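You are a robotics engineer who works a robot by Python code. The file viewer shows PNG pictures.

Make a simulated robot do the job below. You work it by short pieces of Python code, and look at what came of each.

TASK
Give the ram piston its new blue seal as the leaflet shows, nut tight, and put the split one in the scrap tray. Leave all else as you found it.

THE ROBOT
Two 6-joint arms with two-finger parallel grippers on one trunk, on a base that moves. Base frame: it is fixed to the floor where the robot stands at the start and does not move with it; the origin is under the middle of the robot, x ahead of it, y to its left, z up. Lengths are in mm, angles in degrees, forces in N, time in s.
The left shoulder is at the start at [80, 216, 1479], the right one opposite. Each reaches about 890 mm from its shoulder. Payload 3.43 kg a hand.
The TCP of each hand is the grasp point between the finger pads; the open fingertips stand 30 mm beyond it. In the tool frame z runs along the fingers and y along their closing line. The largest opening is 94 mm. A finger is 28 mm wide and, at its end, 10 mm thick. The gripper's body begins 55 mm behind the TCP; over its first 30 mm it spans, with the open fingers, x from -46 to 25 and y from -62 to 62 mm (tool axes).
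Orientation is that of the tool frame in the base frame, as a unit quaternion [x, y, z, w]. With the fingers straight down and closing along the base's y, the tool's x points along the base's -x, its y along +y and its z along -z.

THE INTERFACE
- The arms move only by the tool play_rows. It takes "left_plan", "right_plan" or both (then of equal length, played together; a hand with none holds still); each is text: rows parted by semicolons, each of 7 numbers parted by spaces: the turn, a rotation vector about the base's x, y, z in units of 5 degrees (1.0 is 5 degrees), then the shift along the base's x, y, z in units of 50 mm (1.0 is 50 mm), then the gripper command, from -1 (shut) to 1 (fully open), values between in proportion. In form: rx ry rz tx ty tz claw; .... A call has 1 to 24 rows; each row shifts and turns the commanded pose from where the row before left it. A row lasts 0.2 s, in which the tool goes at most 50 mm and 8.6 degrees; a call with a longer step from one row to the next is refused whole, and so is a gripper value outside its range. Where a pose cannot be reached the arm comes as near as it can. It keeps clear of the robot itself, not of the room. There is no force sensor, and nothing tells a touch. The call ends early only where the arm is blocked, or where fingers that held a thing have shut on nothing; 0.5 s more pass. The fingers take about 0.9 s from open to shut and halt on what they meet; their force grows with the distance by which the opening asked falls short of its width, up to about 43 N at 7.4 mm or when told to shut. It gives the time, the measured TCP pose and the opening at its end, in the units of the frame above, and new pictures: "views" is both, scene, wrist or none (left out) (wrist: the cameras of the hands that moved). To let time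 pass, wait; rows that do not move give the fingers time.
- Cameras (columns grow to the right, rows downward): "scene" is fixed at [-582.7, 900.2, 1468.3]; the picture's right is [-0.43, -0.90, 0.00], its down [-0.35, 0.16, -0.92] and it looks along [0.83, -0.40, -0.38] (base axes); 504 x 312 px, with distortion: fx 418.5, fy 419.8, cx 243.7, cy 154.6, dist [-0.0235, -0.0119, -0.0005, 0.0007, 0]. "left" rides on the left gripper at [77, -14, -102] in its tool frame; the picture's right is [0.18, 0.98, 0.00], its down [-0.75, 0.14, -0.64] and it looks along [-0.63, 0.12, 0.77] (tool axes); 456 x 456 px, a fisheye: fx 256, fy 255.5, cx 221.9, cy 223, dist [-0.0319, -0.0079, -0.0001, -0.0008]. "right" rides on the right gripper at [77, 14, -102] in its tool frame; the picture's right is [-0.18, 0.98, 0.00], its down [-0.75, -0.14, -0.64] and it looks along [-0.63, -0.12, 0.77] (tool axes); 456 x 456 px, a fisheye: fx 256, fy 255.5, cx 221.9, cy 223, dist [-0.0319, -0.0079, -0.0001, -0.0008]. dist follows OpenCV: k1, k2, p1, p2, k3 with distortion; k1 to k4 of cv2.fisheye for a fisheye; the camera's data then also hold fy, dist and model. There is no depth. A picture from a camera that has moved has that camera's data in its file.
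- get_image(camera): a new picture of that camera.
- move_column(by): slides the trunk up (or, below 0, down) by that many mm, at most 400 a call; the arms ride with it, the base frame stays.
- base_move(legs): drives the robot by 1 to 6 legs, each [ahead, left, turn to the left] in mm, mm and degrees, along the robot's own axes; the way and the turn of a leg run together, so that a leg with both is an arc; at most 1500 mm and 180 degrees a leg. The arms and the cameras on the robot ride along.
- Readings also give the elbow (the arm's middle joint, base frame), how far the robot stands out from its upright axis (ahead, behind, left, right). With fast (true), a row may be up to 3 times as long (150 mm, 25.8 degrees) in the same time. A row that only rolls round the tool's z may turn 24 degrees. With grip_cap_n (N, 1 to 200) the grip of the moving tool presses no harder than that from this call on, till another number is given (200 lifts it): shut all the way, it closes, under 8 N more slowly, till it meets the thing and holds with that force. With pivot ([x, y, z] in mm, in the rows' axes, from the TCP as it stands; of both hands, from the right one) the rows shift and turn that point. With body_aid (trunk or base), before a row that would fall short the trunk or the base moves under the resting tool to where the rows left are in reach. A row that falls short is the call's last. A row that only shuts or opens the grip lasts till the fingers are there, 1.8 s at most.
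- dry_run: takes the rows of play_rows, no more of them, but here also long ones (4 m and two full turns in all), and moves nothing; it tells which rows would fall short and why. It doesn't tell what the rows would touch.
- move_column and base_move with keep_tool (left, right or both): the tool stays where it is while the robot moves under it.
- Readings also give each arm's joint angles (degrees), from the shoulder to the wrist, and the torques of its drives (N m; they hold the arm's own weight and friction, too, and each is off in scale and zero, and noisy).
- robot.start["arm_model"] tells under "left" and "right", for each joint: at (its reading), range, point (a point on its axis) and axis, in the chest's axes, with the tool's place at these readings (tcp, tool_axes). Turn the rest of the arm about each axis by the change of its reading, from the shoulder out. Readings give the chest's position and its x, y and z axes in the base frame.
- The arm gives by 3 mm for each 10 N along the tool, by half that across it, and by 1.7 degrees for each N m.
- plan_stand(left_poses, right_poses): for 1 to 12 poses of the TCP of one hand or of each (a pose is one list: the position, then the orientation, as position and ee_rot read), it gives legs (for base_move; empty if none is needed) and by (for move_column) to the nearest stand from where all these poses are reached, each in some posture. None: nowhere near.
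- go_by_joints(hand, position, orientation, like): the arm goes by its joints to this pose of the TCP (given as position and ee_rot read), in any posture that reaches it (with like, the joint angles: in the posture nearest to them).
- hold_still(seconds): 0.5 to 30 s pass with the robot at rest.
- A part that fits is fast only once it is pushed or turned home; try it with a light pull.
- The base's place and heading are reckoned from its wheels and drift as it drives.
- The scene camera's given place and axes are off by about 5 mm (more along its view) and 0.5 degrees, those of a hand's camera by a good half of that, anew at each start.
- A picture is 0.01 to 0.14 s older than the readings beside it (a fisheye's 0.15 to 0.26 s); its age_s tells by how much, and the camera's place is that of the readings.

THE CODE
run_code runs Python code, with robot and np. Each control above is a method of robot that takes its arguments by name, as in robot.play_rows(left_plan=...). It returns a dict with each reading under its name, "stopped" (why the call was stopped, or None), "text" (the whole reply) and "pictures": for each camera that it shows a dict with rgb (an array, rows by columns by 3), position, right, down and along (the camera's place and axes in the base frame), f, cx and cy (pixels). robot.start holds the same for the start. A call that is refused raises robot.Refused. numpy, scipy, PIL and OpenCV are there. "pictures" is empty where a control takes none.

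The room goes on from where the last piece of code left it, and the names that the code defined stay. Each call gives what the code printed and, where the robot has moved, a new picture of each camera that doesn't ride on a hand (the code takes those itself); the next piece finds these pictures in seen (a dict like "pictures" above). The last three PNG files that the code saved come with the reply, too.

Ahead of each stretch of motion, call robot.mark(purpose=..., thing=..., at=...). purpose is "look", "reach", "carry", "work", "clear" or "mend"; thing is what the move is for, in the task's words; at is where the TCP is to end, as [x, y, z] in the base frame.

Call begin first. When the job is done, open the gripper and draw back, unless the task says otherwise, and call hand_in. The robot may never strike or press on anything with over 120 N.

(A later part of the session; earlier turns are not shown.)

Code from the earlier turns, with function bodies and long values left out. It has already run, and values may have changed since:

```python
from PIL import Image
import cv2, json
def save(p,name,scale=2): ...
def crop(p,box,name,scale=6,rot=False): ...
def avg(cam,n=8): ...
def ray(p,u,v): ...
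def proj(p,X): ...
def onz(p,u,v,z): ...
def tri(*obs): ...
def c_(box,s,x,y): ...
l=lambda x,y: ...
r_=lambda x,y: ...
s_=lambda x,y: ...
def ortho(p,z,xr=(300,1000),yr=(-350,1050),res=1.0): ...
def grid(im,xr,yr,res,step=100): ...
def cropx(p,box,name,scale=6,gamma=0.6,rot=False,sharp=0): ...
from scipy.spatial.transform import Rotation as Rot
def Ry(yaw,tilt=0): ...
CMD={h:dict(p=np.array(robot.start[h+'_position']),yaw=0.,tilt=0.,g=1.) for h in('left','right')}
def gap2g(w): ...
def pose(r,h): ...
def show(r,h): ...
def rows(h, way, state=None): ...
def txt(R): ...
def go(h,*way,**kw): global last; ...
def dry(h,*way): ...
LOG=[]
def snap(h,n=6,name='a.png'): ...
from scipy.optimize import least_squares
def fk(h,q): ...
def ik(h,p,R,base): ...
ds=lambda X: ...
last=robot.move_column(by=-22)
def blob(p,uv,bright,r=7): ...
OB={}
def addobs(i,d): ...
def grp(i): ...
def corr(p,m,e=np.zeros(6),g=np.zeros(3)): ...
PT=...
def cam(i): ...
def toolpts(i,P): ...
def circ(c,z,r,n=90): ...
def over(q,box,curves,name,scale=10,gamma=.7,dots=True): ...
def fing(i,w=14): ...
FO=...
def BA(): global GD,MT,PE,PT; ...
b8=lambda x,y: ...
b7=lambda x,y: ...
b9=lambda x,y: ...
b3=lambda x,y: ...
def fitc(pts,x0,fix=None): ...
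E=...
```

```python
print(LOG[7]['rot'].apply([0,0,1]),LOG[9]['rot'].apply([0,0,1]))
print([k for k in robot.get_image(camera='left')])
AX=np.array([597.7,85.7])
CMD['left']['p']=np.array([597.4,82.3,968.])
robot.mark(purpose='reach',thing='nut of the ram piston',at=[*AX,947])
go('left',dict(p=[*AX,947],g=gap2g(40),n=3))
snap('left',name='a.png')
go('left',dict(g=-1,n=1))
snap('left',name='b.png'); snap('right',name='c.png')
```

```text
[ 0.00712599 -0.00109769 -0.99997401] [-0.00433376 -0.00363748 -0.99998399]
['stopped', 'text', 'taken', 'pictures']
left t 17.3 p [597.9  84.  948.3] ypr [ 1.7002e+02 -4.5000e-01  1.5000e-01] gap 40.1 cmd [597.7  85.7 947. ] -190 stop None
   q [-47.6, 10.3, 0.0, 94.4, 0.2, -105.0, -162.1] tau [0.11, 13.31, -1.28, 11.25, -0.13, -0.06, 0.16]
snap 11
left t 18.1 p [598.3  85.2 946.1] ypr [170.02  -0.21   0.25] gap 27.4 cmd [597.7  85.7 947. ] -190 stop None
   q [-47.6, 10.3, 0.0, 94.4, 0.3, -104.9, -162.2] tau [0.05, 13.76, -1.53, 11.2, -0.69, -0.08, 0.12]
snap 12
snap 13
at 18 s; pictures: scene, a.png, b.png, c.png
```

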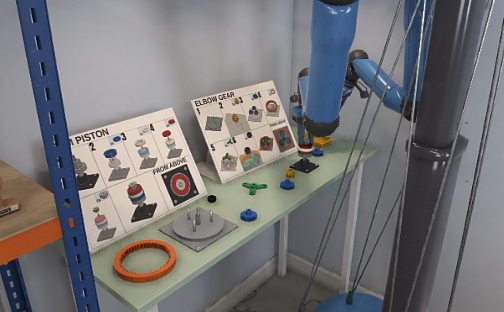

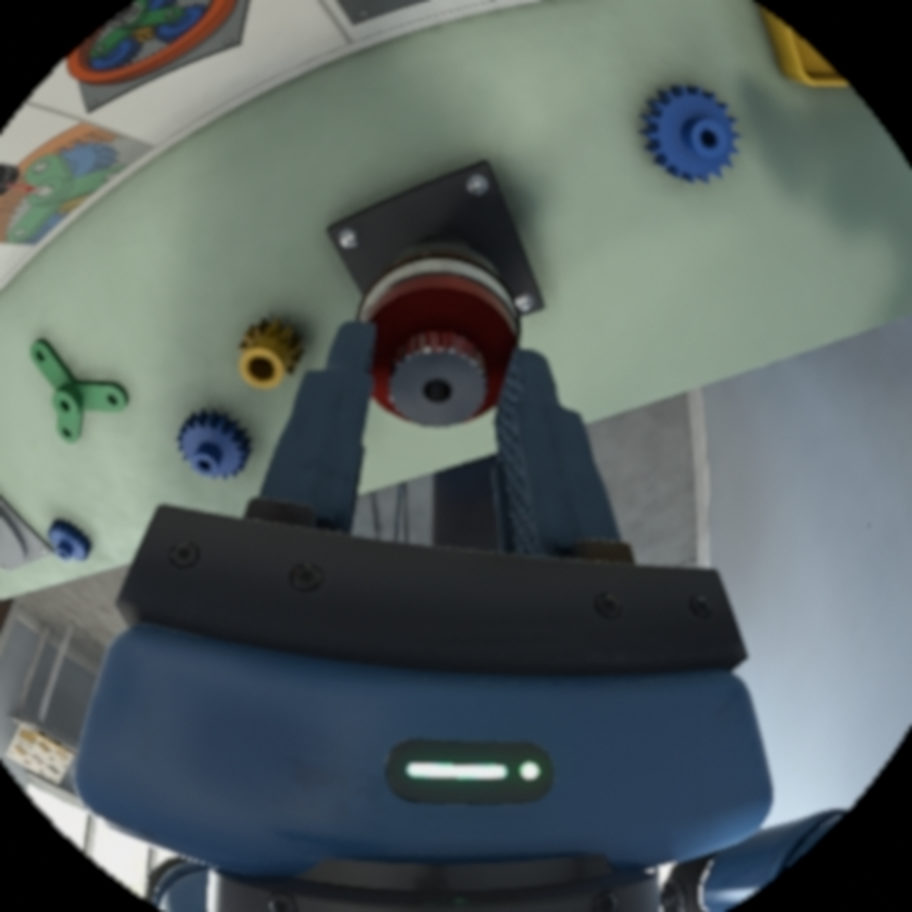

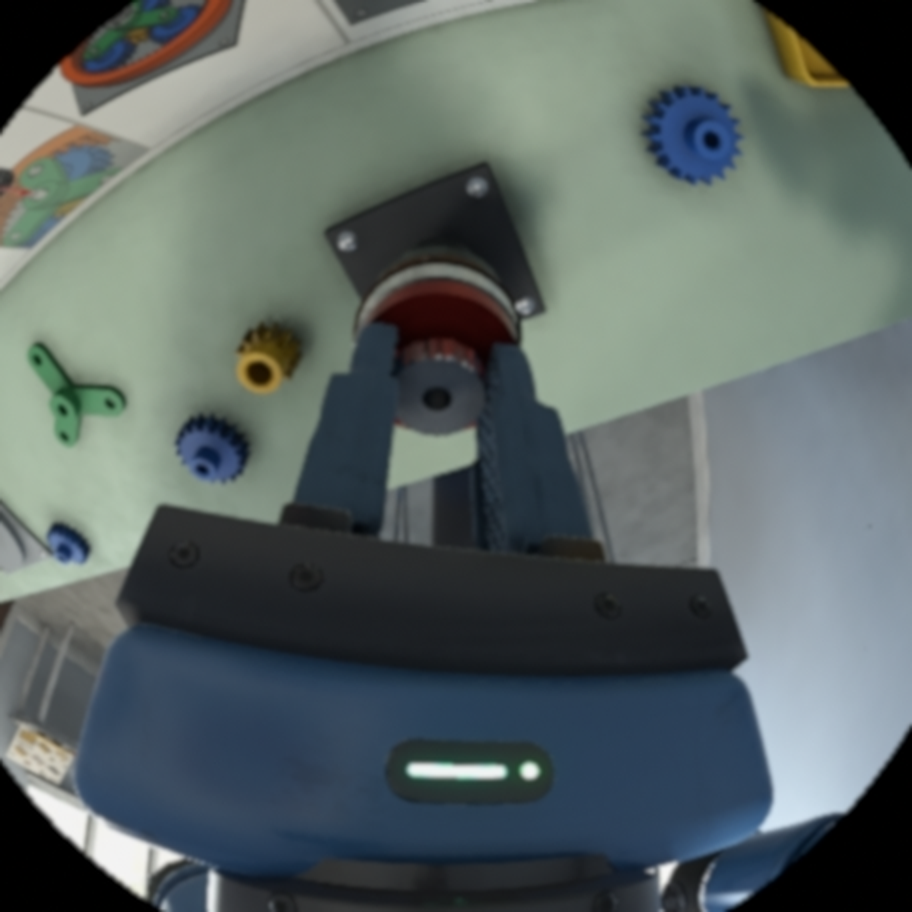

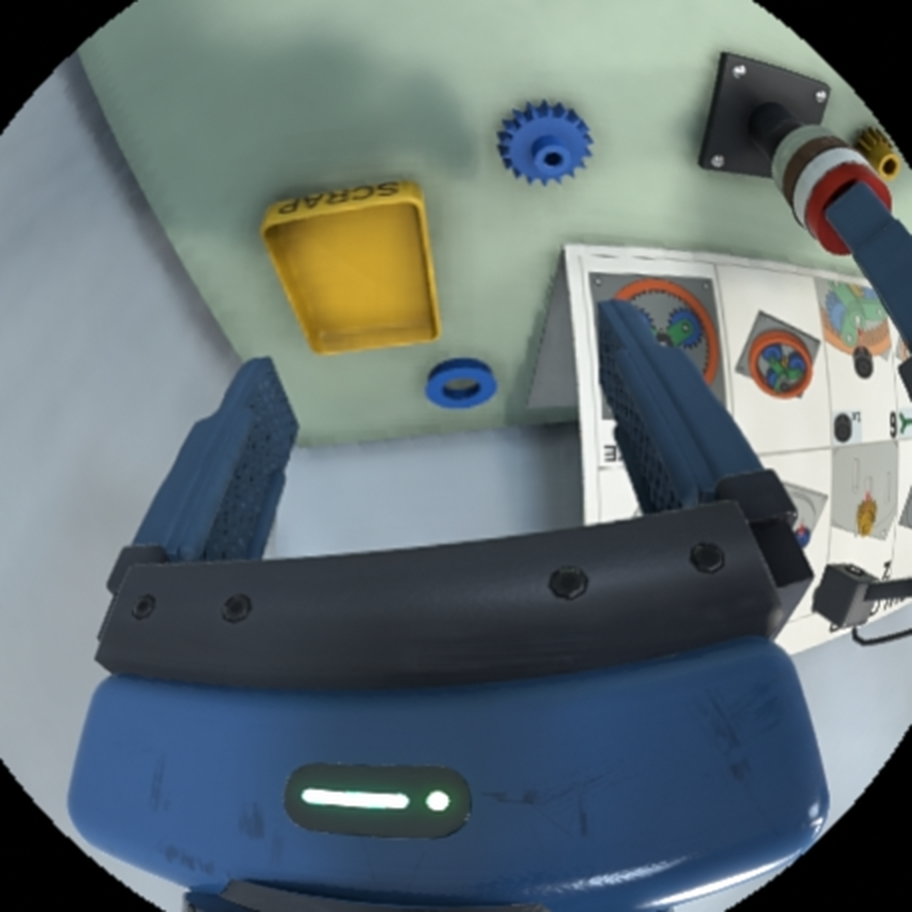

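```python
NOM={}
for h,ids in(('left',[0,2,4,5,7,9]),('right',[1,3,6,8,10])):
    o=np.mean([LOG[i]['rot'].inv().apply(LOG[i]['position']-LOG[i]['tcp']) for i in ids],0)
    Rc=Rot.concatenate([LOG[i]['rot'].inv()*Rot.from_matrix(np.c_[LOG[i]['right'],LOG[i]['down'],LOG[i]['along']]) for i in ids]).mean()
    NOM[h]=(np.array([77,-14 if h=='left' else 14,-102.]),Rc); print(h,o,Rc.as_matrix().T.round(3))
def mk(p,tcp,R,m):
    o,Rc=NOM[p['hand']]; q=dict(p); q['position']=tcp+R.apply(o+m[:3]); M=(R*Rot.from_rotvec(np.radians(m[3:]))*Rc).as_matrix()
    q['right'],q['down'],q['along']=M.T; q['T']=tcp; q['R']=R; return q
def meas(p):
    o,Rc=NOM[p['hand']]; R2=Rot.from_matrix(np.c_[p['right'],p['down'],p['along']])*Rc.inv(); t2=p['position']-R2.apply(o)
    return (t2+p['tcp'])/2,Rot.concatenate([R2,p['rot']]).mean()
def corr(p,m,e=np.zeros(6),g=np.zeros(3)):
    if 'ms' not in p: p['ms']=meas(p)
    t,R=p['ms']; G=Rot.from_euler('z',g[2],degrees=True); c0=np.array([600,80,0])
    return mk(p,G.apply(t+e[:3]-c0)+c0+[g[0],g[1],0],G*Rot.from_rotvec(np.radians(e[3:]))*R,m)
def BA():
    global MT,PE,PT,GD
    ids=sorted({i for i,k in OB}); names=sorted({k for i,k in OB})
    def un(x):
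        M=dict(left=x[:6],right=x[6:12]); G=[x[12:15],x[15:18],np.zeros(3)]; Pn=dict(zip(names,x[18:18+3*len(names)].reshape(-1,3))); E=dict(zip(ids,x[18+3*len(names):-1].reshape(-1,6))); return M,G,Pn,E
    def f(x,pr=False):
        M,G,Pn,E=un(x); r=[x[-1]/1.]
        for i in ids:
            q=corr(LOG[i],M[LOG[i]['hand']],E[i],G[grp(i)]); ks=[k for k in names if (i,k) in OB]
            e=proj(q,[Pn[k] for k in ks])-np.array([OB[i,k] for k in ks]); r+=list(e.ravel()/.25)
            if pr and i>=ids[-1]-6: print(i,'rms %.2f'%e.std(),E[i].round(2),q['T'].round(1))
            r+=list(E[i][:3]/.6)+list(E[i][3:]/.1)
        for i,g,s,w,uv in FO:
            q=corr(LOG[i],M[LOG[i]['hand']]); e=proj(q,q['T']+q['R'].apply([w,s*(g/2+x[-1]),30]))[0]-uv; r+=list(e/.6)
            if pr: print(e.round(1),end='')
        for h in M: r+=list(M[h][:3]/3)+list(M[h][3:]/.3)
        for g in G[:2]: r+=list(g/[4,4,.5])
        return np.array(r)
    x0=np.r_[MT['left'],MT['right'],GD[0],GD[1],np.ravel([PT[k] for k in names]),np.ravel([PE.get(i,np.zeros(6)) for i in ids]),1.]
    s=least_squares(f,x0,loss='soft_l1',f_scale=2,max_nfev=12); f(s.x,True); MT,GD,Pn,PE_=un(s.x); PE.update(PE_); PT.update(Pn); print('delta',s.x[-1])
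    sd=un(np.sqrt(np.diag(np.linalg.inv(s.jac.T@s.jac))))
    for h in MT: print(h,MT[h].round(2),sd[0][h].round(2))
    for k in names: print(k,PT[k].round(1),sd[2][k].round(1))
    print('plate centre',np.mean([PT[k] for k in('NL','NR','FL','FR')],0).round(1))
addobs(11,dict(FL=(348,238),FR=(477,184),NR=(524,302),nut=(437,390),sun=(261,368),g3=(708,137),g1=(204,465),cc=(65,405)))
addobs(12,dict(FL=(346,242),FR=(477,186),NR=(524,305),nut=(437,398),sun=(259,373),g3=(711,139),g1=(202,469),cc=(62,409)))
BA()
def intool(q,X): return q['R'].inv().apply(np.array(X)-q['T']).round(1)
print(intool(cam(11),PT['nut']),intool(cam(12),PT['nut']))
```

```text
left [  77.93835857  -15.08679057 -102.53378568] [[ 0.183  0.983  0.001]
 [-0.753  0.141 -0.642]
 [-0.631  0.117  0.767]]
right [  78.56399878   13.99400696 -101.55385051] [[-0.185  0.983  0.   ]
 [-0.754 -0.142 -0.641]
 [-0.63  -0.119  0.767]]
manual 12 nut None
6 rms 0.14 [-0.15  0.11  0.06 -0.    0.03 -0.01] [ 590.9 -151.5 1024.6]
7 rms 0.29 [ 0.36 -0.27  0.26 -0.04  0.03  0.16] [599.5  80.5 973. ]
8 rms 0.10 [-0.16 -0.08 -0.35 -0.02 -0.02  0.01] [ 684.   -94.3 1002.9]
9 rms 0.12 [ 0.29 -0.22 -0.01 -0.01  0.01 -0.05] [597.9  82.7 967.8]
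10 rms 0.11 [ 0.06 -0.05 -0.38 -0.02 -0.   -0.03] [ 684.   -94.2 1002.7]
11 rms 0.11 [-0.42  0.43  1.74  0.   -0.08 -0.02] [597.6  85.3 949.7]
12 rms 0.09 [-0.19  0.15 -0.14  0.01 -0.   -0.02] [598.   85.3 946.6]
[ 0.1 -0.3][ 0.1 -0.5][-0.5 -0.8][-0.   0.4][-0.2  0.4][ 0.2 -0.4][-0.1 -0. ][-0.2  0.6][-0.1 -0.4][0.5 0.6]delta 0.9251004650452411
left [ 4.6  -0.01  0.12 -0.19 -0.19 -0.29] [0.39 0.31 0.49 0.07 0.08 0.12]
right [-2.32  2.22  4.    0.06  0.13 -0.25] [0.51 0.43 0.57 0.12 0.15 0.1 ]
FL [613.1 127.3 828. ] [0.4 0.3 0.7]
FR [638.8  69.9 826.8] [0.3 0.3 0.7]
NL [555.8 101.9 826.9] [0.4 0.4 0.7]
NR [580.7  44.9 826.8] [0.4 0.3 0.6]
cc [527.7 330.1 834.3] [0.7 0.7 0.9]
g1 [487.9 225.3 844.1] [0.5 0.5 0.8]
g3 [676.5 -27.1 843.5] [0.4 0.4 0.6]
nut [597.6  85.5 928.6] [0.3 0.3 0.5]
sun [554.  173.1 844.1] [0.4 0.4 0.7]
plate centre [597.1  86.  827.1]
[ 0.1 -0.3 21.1] [-0.4 -0.2 17.9]
at 18 s; pictures: none, as the robot has not moved
```

```python
for k in list(OB):
    if k[0]==11: del OB[k]
robot.mark(purpose='work',thing='nut of the ram piston',at=[*AX,948])
go('left',dict(yaw=-160,w=6))
snap('left',name='a.png')
try: go('left',dict(yaw=-10,w=15,p=[*AX,947.6]))
except robot.Refused as e:
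    print(e); go('left',dict(yaw=-10,w=15))
snap('left',name='b.png'); snap('right',name='c.png')
```

```text
left t 19.5 p [598.2  85.4 946.2] ypr [-1.6019e+02 -1.5000e-01  2.1000e-01] gap 27.4 cmd [597.7  85.7 947. ] -160 stop None
   q [-47.6, 9.9, 0.0, 94.8, 0.2, -104.7, -132.4] tau [-0.3, 13.11, -1.29, 11.6, -0.26, -0.35, 0.26]
snap 14
left t 21.8 p [596.9  85.  946.5] ypr [-9.87 -0.1   0.12] gap 27.4 cmd [597.7  85.7 947.6] -10 stop None
   q [-47.9, 9.9, 0.0, 94.9, -0.2, -104.8, 18.1] tau [0.12, 16.06, -1.24, 13.05, -0.34, 0.03, 0.11]
snap 15
snap 16
at 22 s; pictures: scene, a.png, b.png, c.png
```

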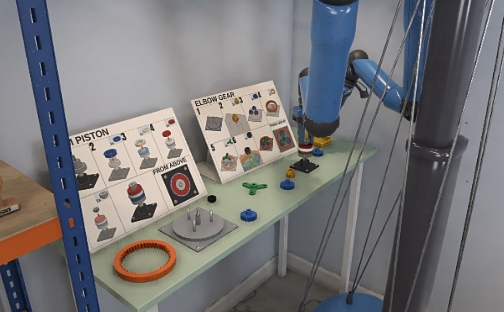

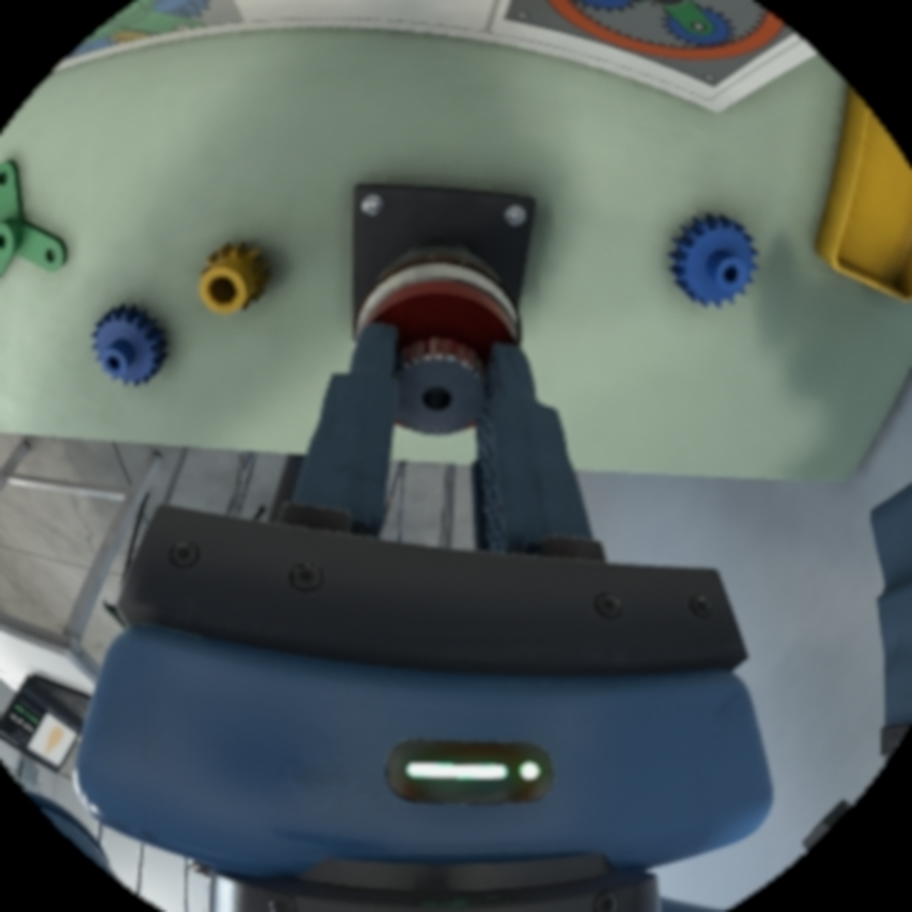

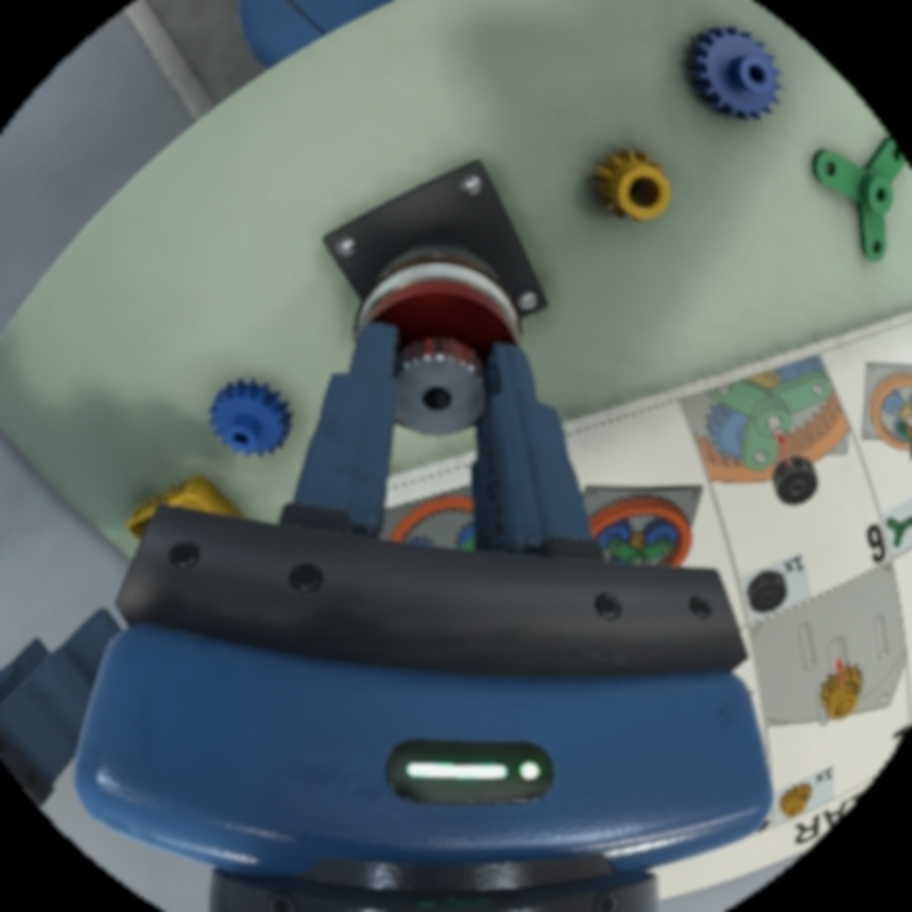

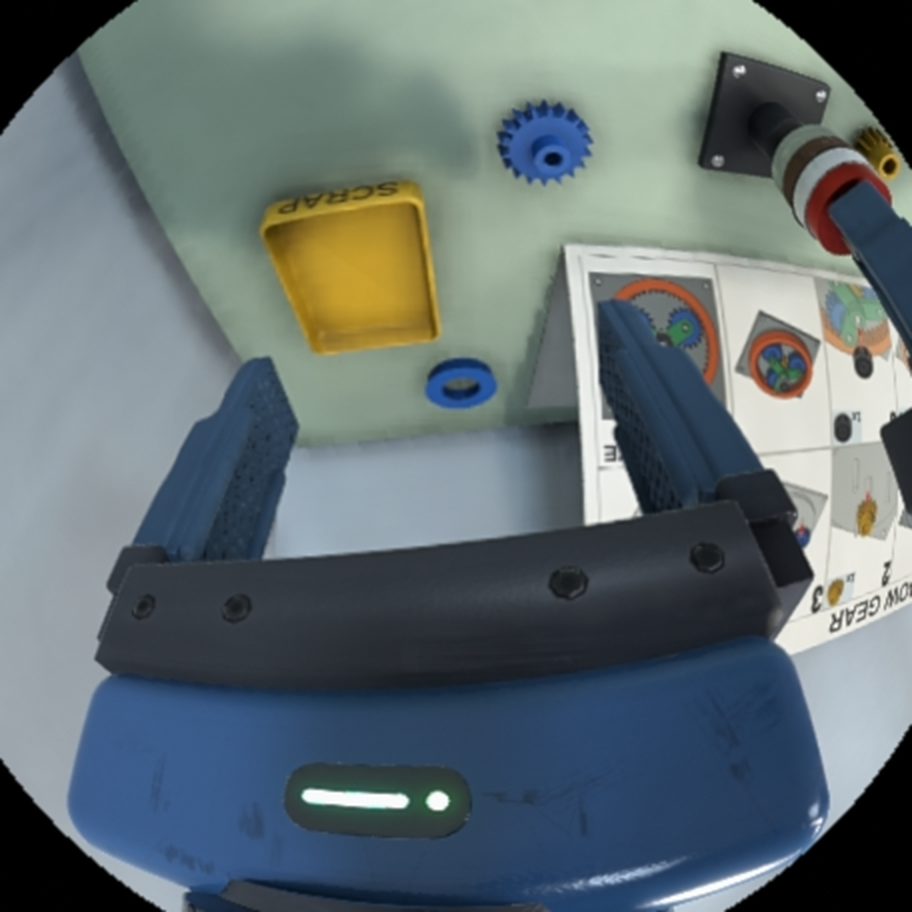

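```python
go('left',dict(yaw=136,w=15,p=[*AX,948.0]))
snap('left',name='a.png')
go('left',dict(p=[*AX,951.5],n=2),dict(n=1))
snap('left',name='b.png'); p=snap('right',name='c.png'); cropx(p,(370,45,456,140),'c.png',10,0.7)
```

```text
left t 24.2 p [597.4  85.5 947. ] ypr [ 1.3606e+02 -6.0000e-02  1.5000e-01] gap 27.4 cmd [597.7  85.7 948. ] 136 stop None
   q [-47.7, 10.2, 0.0, 94.6, 0.2, -105.0, 164.0] tau [-0.05, 15.33, -1.44, 11.8, -0.09, -0.03, 0.15]
snap 17
left t 24.8 p [597.4  85.5 947. ] ypr [ 1.3595e+02 -6.0000e-02  1.5000e-01] gap 27.4 cmd [597.7  85.7 951.5] 136 stop None
   q [-47.7, 10.0, 0.0, 95.0, 0.2, -105.1, 163.9] tau [-0.38, 16.72, -1.15, 15.45, -0.44, -0.5, 0.09]
snap 18
snap 19
at 25 s; pictures: scene, a.png, b.png, c.png
```

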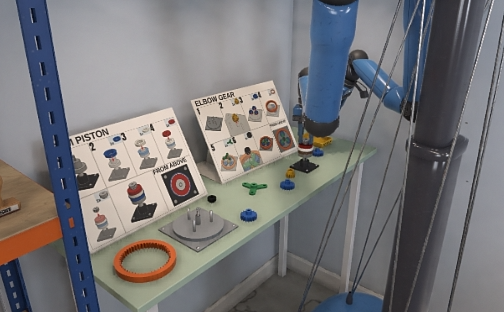

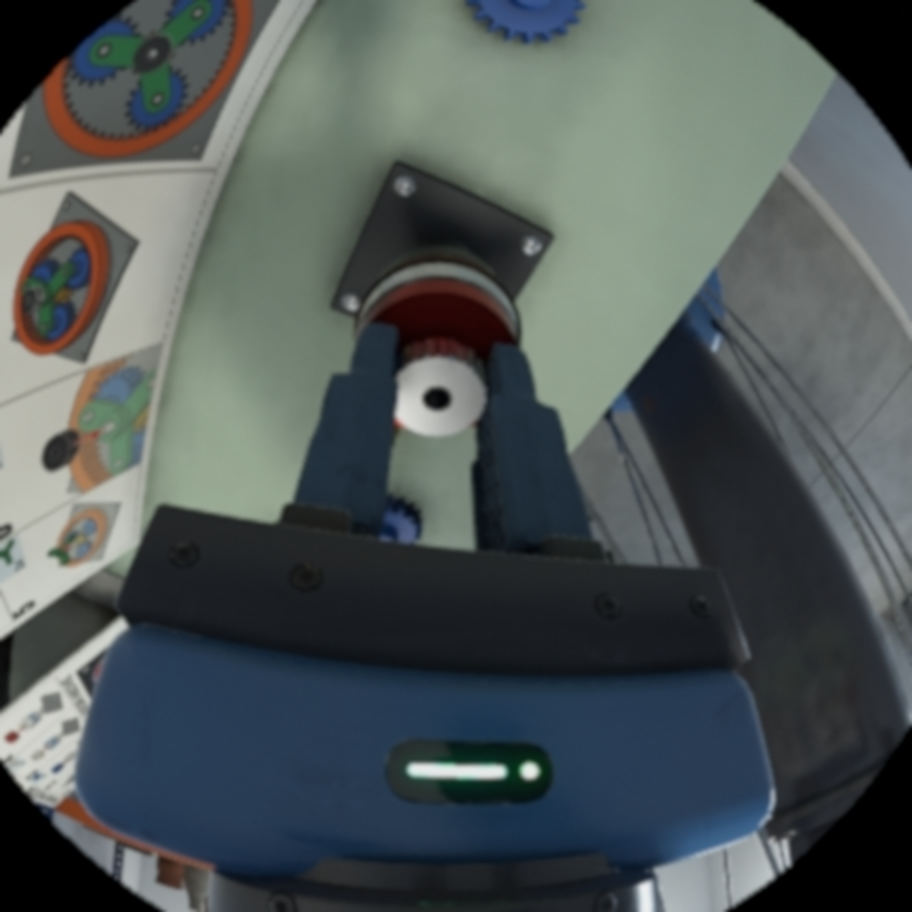

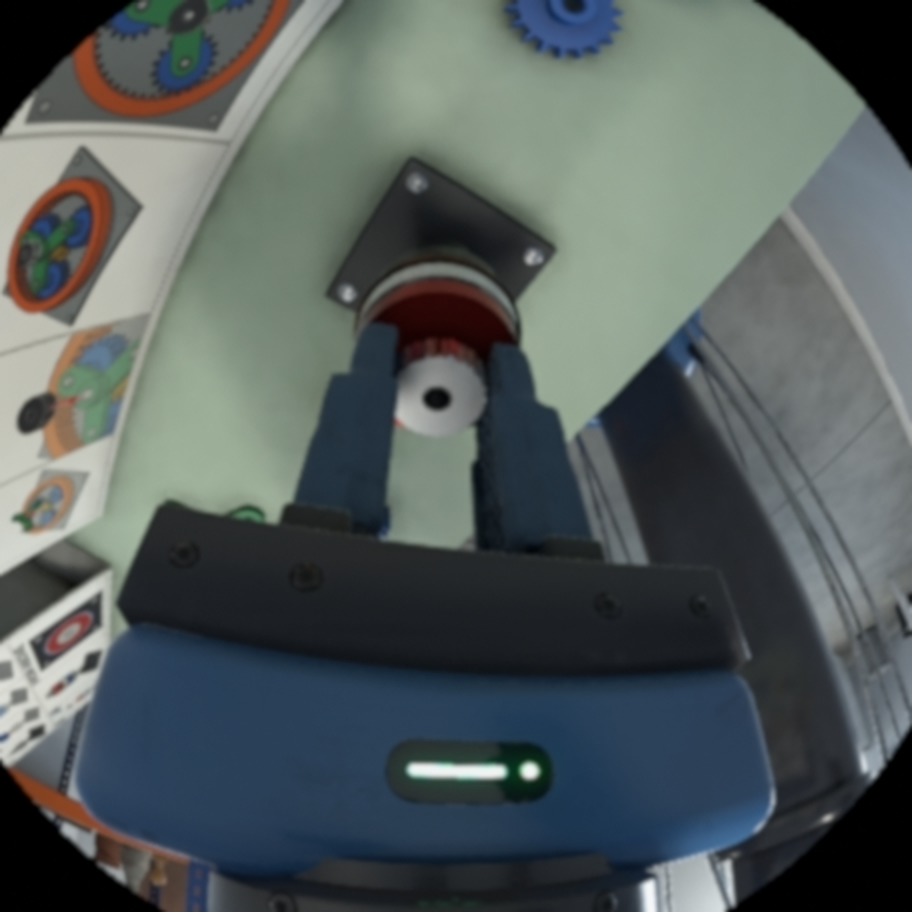

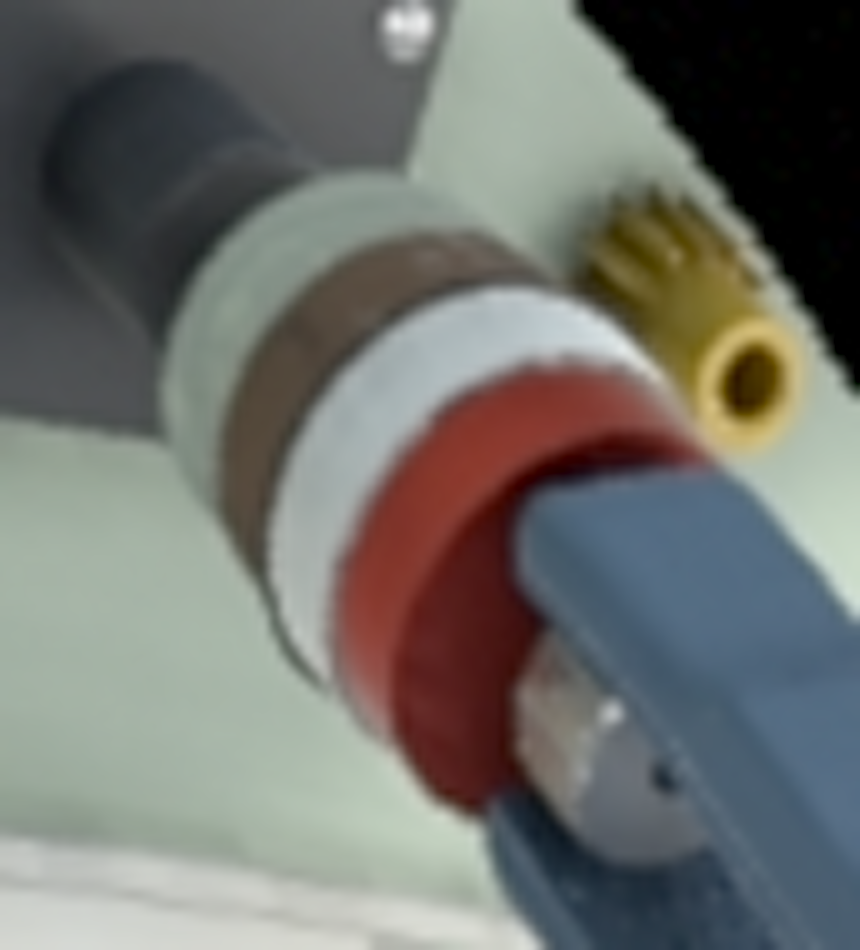

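```python
np.set_printoptions(suppress=True)
robot.mark(purpose='work',thing='nut of the ram piston',at=[*AX,950])
go('left',dict(p=[*AX,947.5],g=gap2g(30),n=1),dict(g=gap2g(42),n=1),dict(yaw=-190,w=22))
go('left',dict(g=-1,n=1),dict(yaw=-150,w=10,p=[*AX,949.5]),dict(yaw=-30,w=15,p=[*AX,950.3]),dict(n=1))
snap('left',name='b.png'); p=snap('right',name='c.png'); cropx(p,(370,45,456,140),'c.png',10,0.7)
```

```text
left t 28.8 p [598.   86.8 947. ] ypr [170.02  -0.2    0.36] gap 42.2 cmd [597.7  85.7 947.5] -190 stop None
   q [-47.4, 10.0, 0.0, 94.9, 0.4, -104.9, -162.4] tau [-0.44, 14.05, -1.28, 10.65, -0.25, -0.18, 0.18]
left t 32.3 p [596.5  84.9 948.2] ypr [-29.55  -0.13   0.39] gap 27.2 cmd [597.7  85.7 950.3] -30 stop None
   q [-48.0, 9.9, 0.0, 95.1, -0.5, -104.8, -1.5] tau [1.38, 16.63, -1.49, 13.88, -1.27, -0.12, 0.15]
snap 20
snap 21
at 32 s; pictures: scene, b.png, c.png
```

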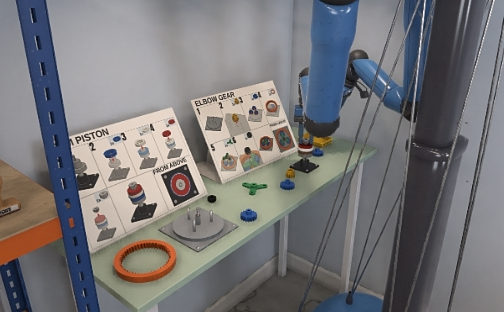

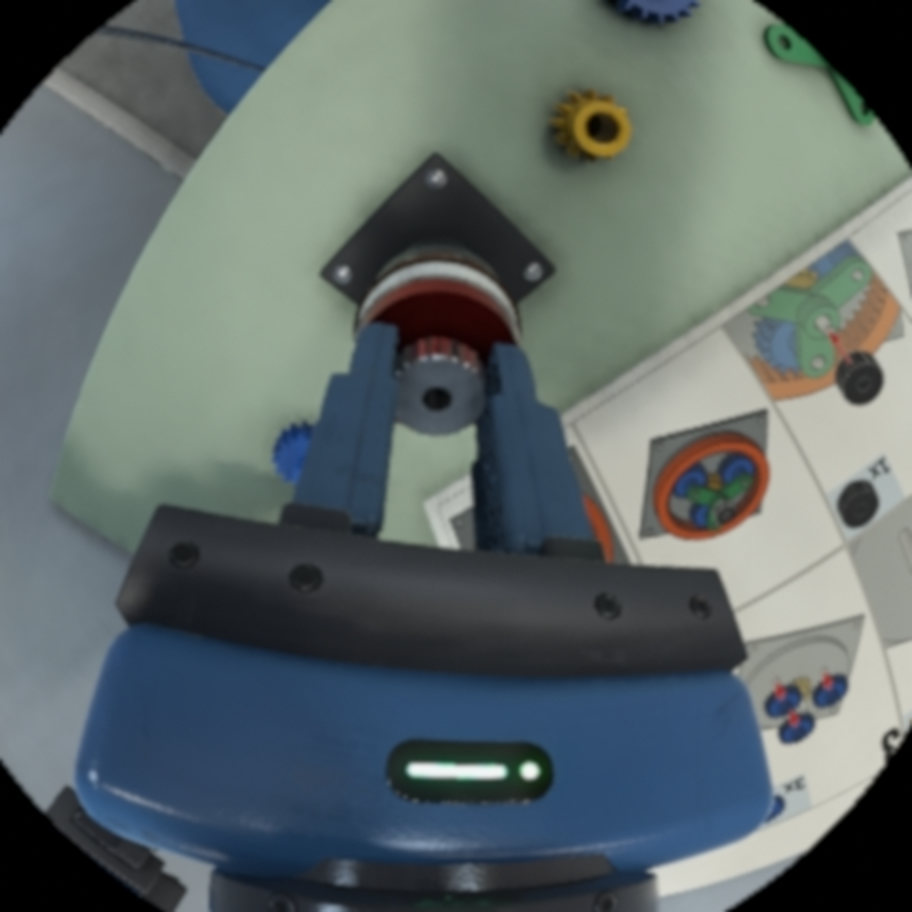

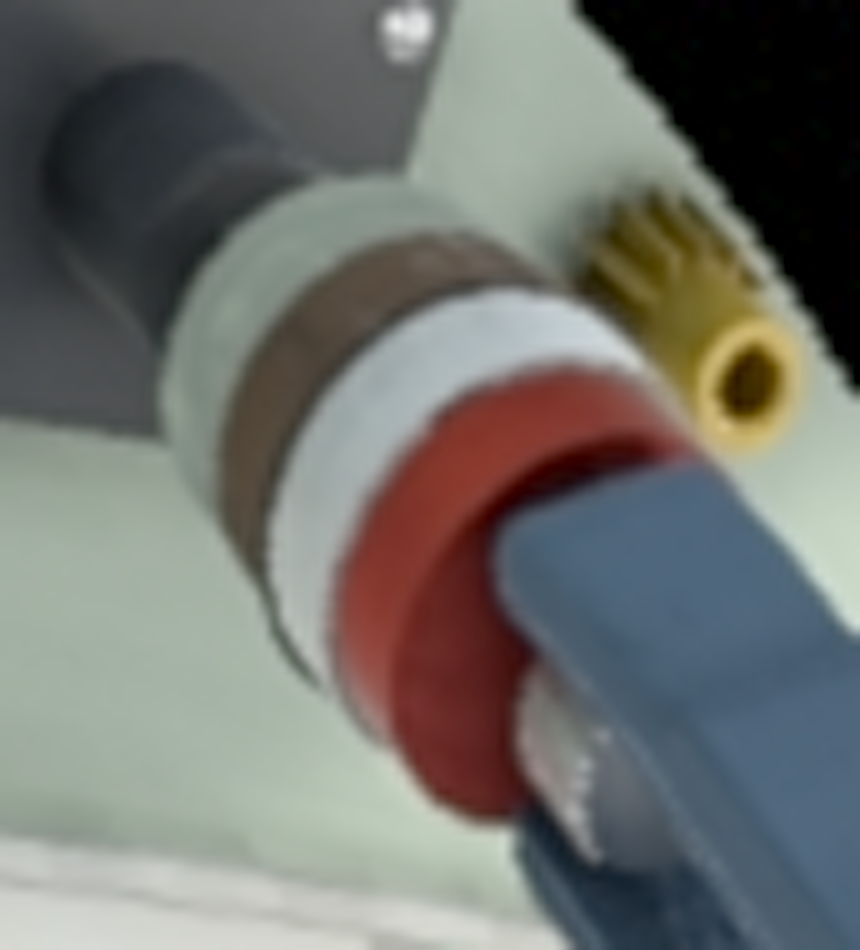

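```python
CMD['left']['p'][1]+=0.5
go('left',dict(yaw=136,w=15,p=[*AX,951.5]),dict(n=2))
snap('left',name='b.png'); p=snap('right',name='c.png'); cropx(p,(370,45,456,140),'c.png',10,0.7)
print(last['robot x, y, heading'],last['chest position'])
```

```text
left t 35.1 p [597.5  85.1 949.5] ypr [136.31  -0.15   0.55] gap 27.2 cmd [597.7  85.7 951.5] 136 stop None
   q [-47.6, 10.1, 0.0, 95.0, 0.5, -105.2, 164.1] tau [0.14, 15.9, -1.05, 12.91, -0.53, -0.48, 0.15]
snap 22
snap 23
[227.3, 49.2, 19.8] [227.5, 51.1, 1457.1]
at 35 s; pictures: scene, b.png, c.png
```

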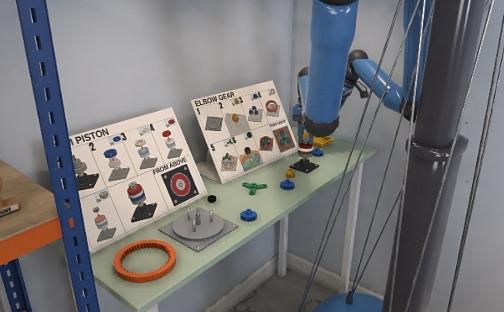

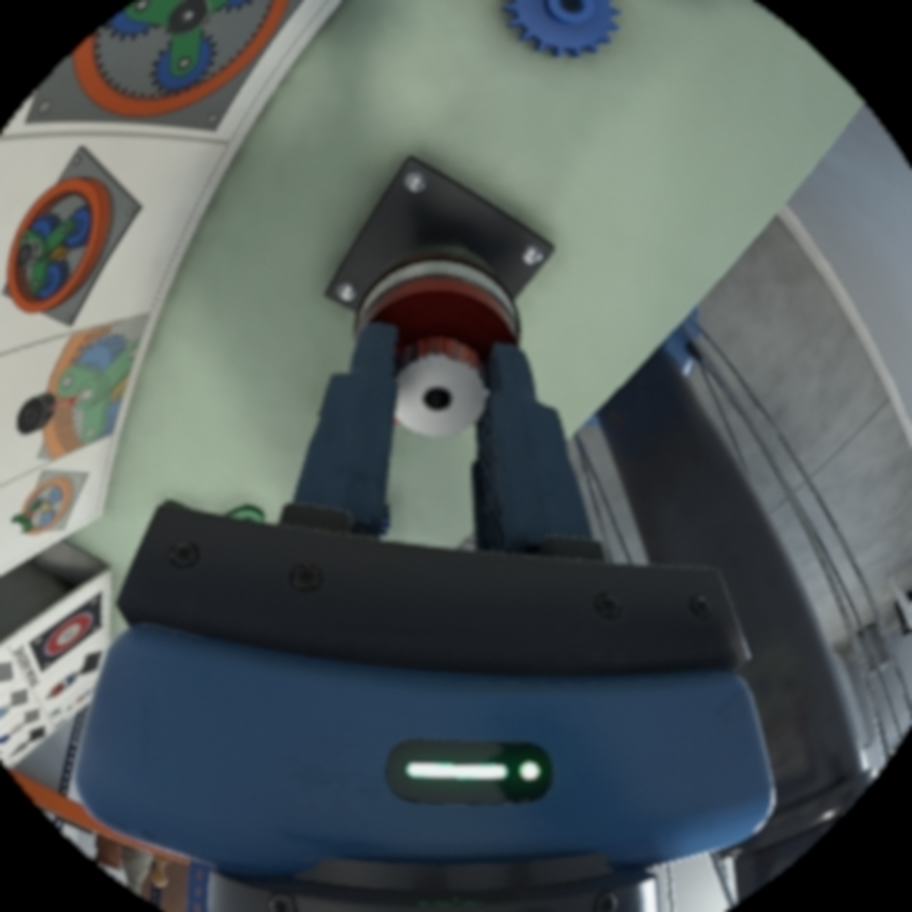

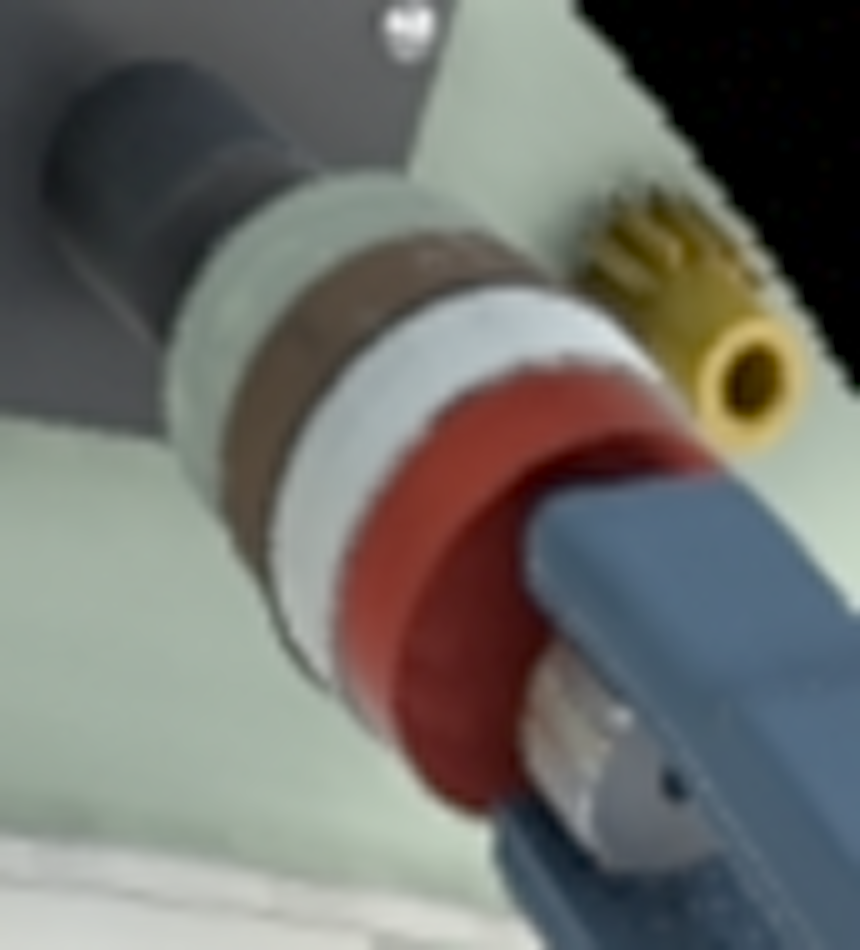

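```python
go('left',dict(p=[*AX,949],g=gap2g(30),n=1),dict(g=gap2g(42),n=1),dict(yaw=-190,w=22))
go('left',dict(g=-1,n=1),dict(yaw=-150,w=10,p=[*AX,951.5]),dict(yaw=-30,w=15,p=[*AX,952.3]),dict(n=1))
snap('left',name='b.png'); p=snap('right',name='c.png'); cropx(p,(370,45,456,140),'c.png',10,0.7)
```

```text
left t 39.3 p [597.4  85.6 948.8] ypr [170.13  -0.42   0.5 ] gap 42.2 cmd [597.7  85.7 949. ] -190 stop None
   q [-47.3, 10.2, 0.0, 94.9, 0.6, -105.3, -162.2] tau [-0.31, 13.5, -1.61, 10.92, -0.12, -0.03, 0.15]
left t 42.7 p [597.8  85.2 948.4] ypr [-29.66   0.09   0.33] gap 27.2 cmd [597.7  85.7 952.3] -30 stop None
   q [-47.9, 10.0, 0.0, 95.2, -0.3, -105.2, -1.8] tau [0.94, 20.24, -1.76, 15.83, -1.18, 0.26, 0.18]
snap 24
snap 25
at 43 s; pictures: scene, b.png, c.png
```

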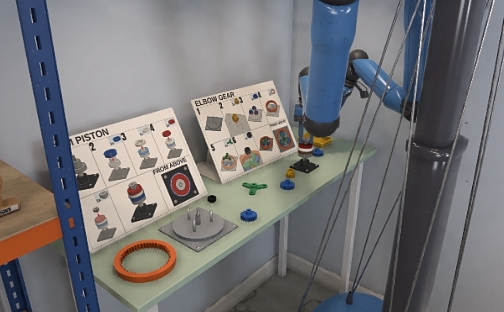

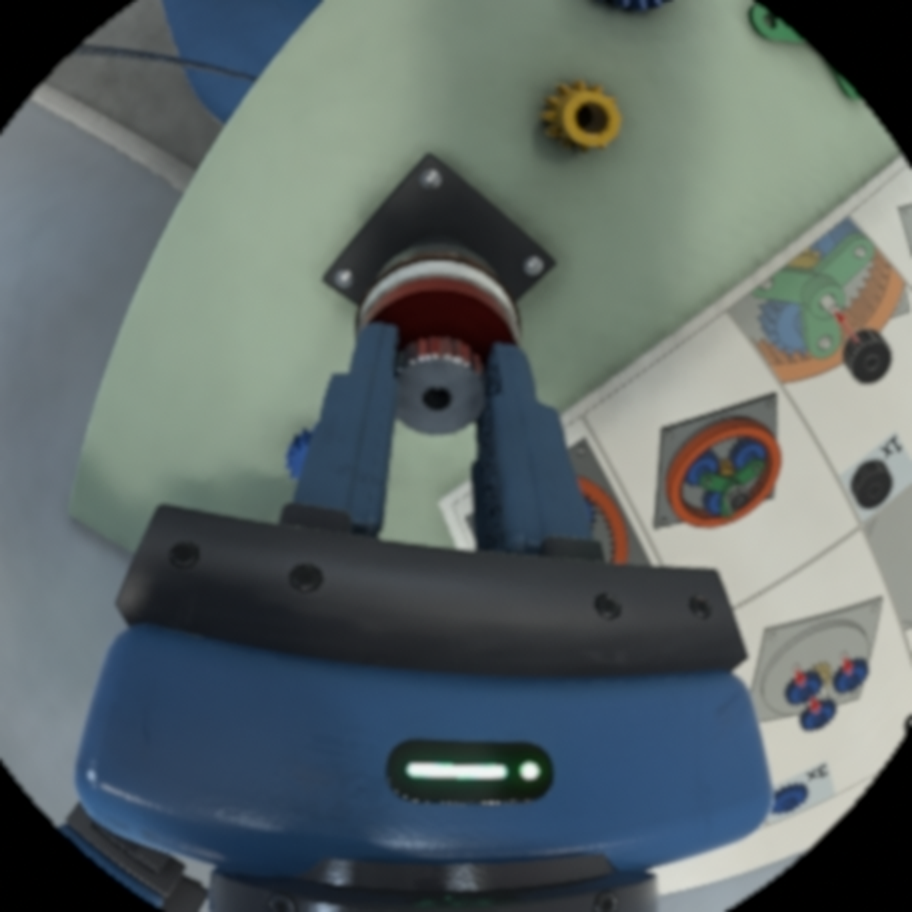

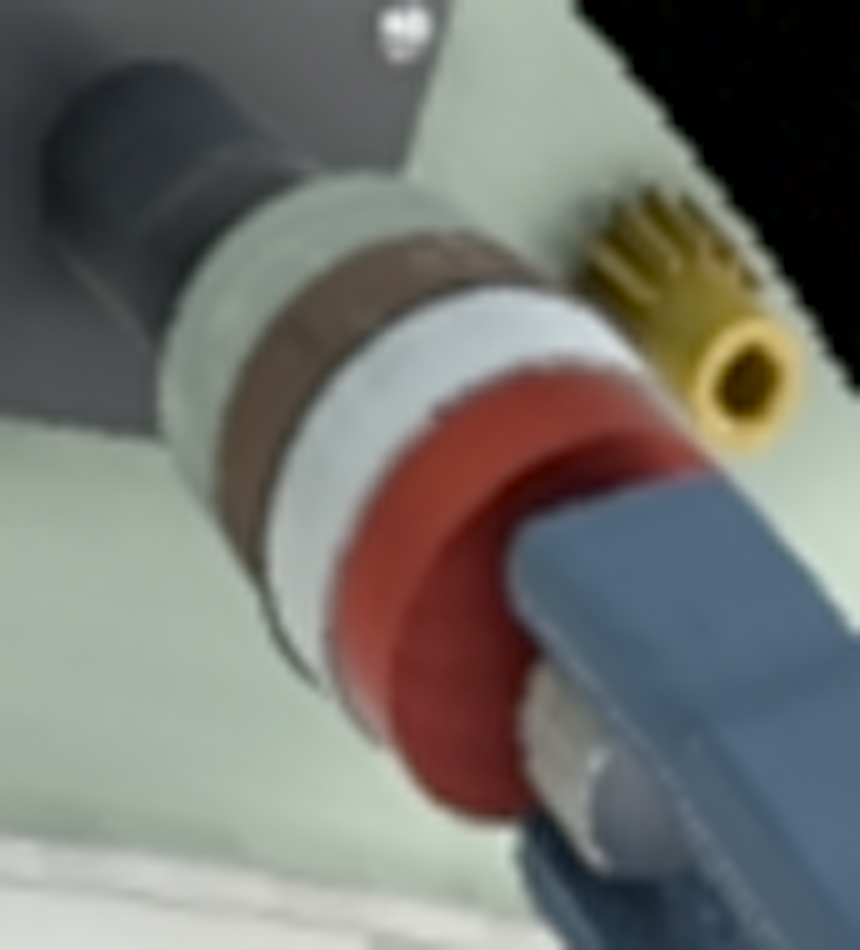

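```python
def tile(ids,box,name,scale=10,gamma=.6):
    ims=[]
    for i in ids:
        a=LOG[i]['rgb'][box[1]:box[3],box[0]:box[2]].astype(np.float32); a=cv2.resize(a,None,fx=scale,fy=scale,interpolation=cv2.INTER_CUBIC)
        ims.append((255*(np.clip(a,0,255)/255)**gamma).astype(np.uint8))
    Image.fromarray(np.hstack(ims)).save(name)
tile([8,19,21,23,25],(405,85,450,140),'a.png',8)
def auto(i,names=('NL','NR','FL','FR','sun','g1','g3','cc'),skip=()):
    p=LOG[i]; m=MT[p['hand']]; q=corr(p,m); ob={}
    for k in names:
        if k in skip: continue
        u=proj(q,PT[k])[0]
        if not(10<u[0]<446 and 8<u[1]<270): continue
        o=blob(p,u,k.isupper(),10 if k=='sun' else 8)
        if o is not None and np.linalg.norm(o-u)<2.5: ob[k]=o
    def f(e): return np.r_[((proj(corr(p,m,e),[PT[k] for k in ob])-np.array(list(ob.values())))/.25).ravel(),e[:3]/.6,e[3:]/.1]
    s=least_squares(f,np.zeros(6),loss='soft_l1'); PE[i]=s.x; q=cam(i)
    print(i,list(ob),'res',(s.fun[:-6]*.25).round(1),'T',q['T'].round(1),'e',s.x.round(2)); return ob
for i in (12,18,20,22): auto(i)
tile([12,18,20,22,24],(190,125,250,225),'b.png',6)
```

```text
12 ['NR', 'FL', 'FR', 'sun', 'g1', 'g3', 'cc'] res [ 0.1 -0.  -0.2  0.   0.   0.1 -0.  -0.2  0.2  0.1 -0.1  0.1 -0.1 -0.1] T [598.1  85.3 946.5] e [-0.16  0.13 -0.17  0.01  0.01 -0.02]
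18 ['NR', 'FL', 'FR'] res [ 0.1 -0.1 -0.5  0.2  0.1 -0.2] T [597.9  85.  947.8] e [ 0.84 -0.29  0.57 -0.   -0.03  0.  ]
20 ['NR', 'FR'] res [ 0.8 -0.2 -0.5  0. ] T [595.1  85.6 946.8] e [-1.07  0.61 -0.96  0.04  0.03 -0.05]
22 ['NR', 'FL', 'FR'] res [-0.1  0.2 -0.5 -0.   0.6 -0.1] T [598.  85. 949.] e [ 0.59  0.15  0.07  0.01 -0.02 -0.09]
at 43 s; pictures: a.png, b.png
```

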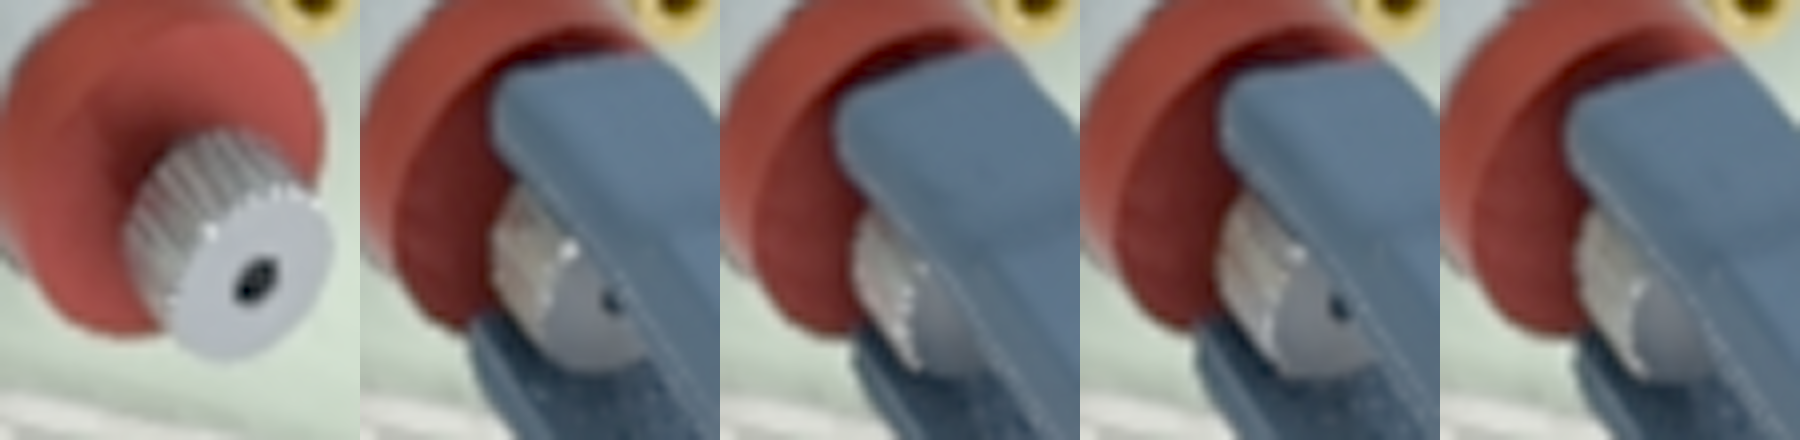

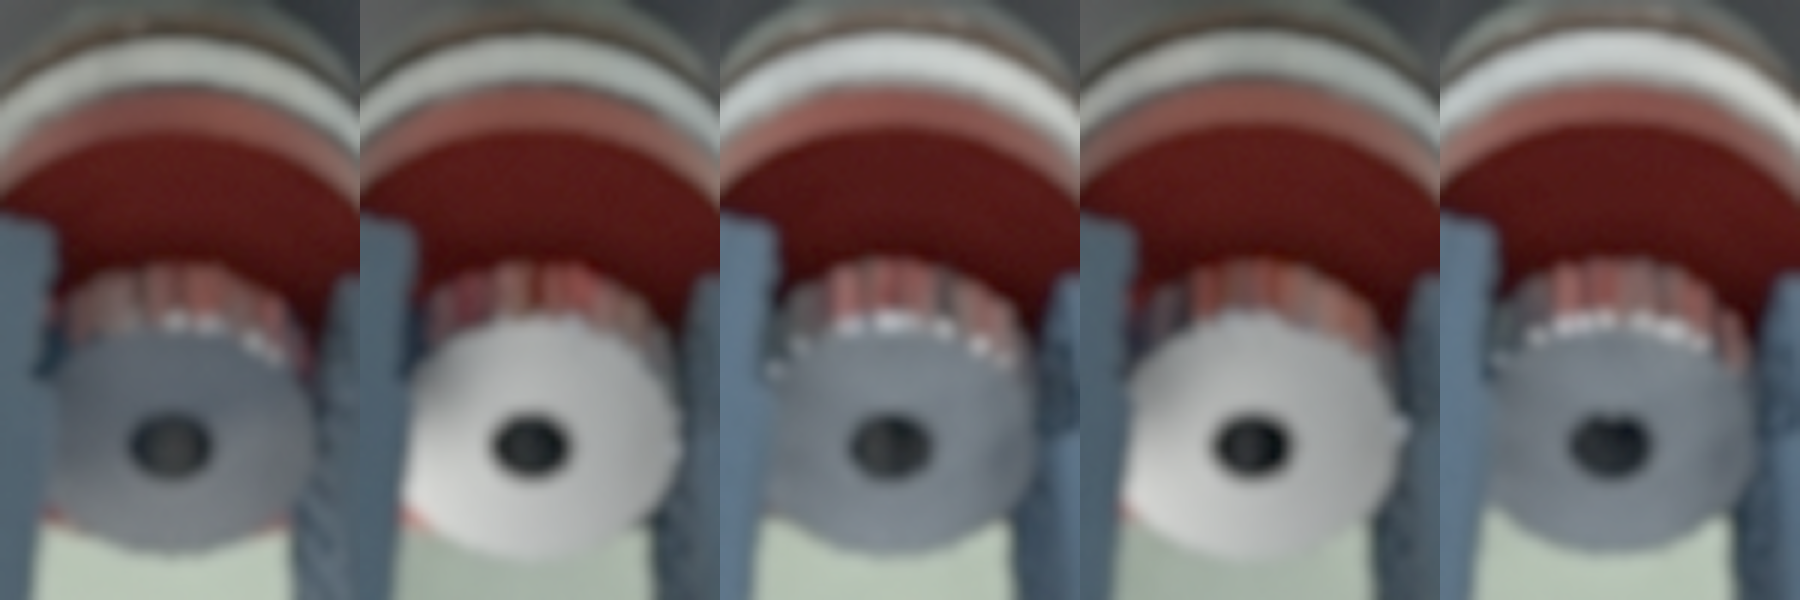

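```python
go('left',dict(yaw=136,w=15,p=[*AX,952.8]),dict(n=2))
snap('left',name='b.png'); p=snap('right',name='c.png'); tile([8,19,23,27],(405,85,450,140),'c.png',8)
```

```text
left t 45.5 p [598.   84.7 949.7] ypr [136.21   0.06   0.47] gap 27.2 cmd [597.7  85.7 952.8] 136 stop None
   q [-47.5, 10.2, 0.0, 95.1, 0.5, -105.3, 164.0] tau [0.52, 17.45, -1.3, 14.31, -0.96, 0.24, 0.11]
snap 26
snap 27
at 46 s; pictures: scene, b.png, c.png
```

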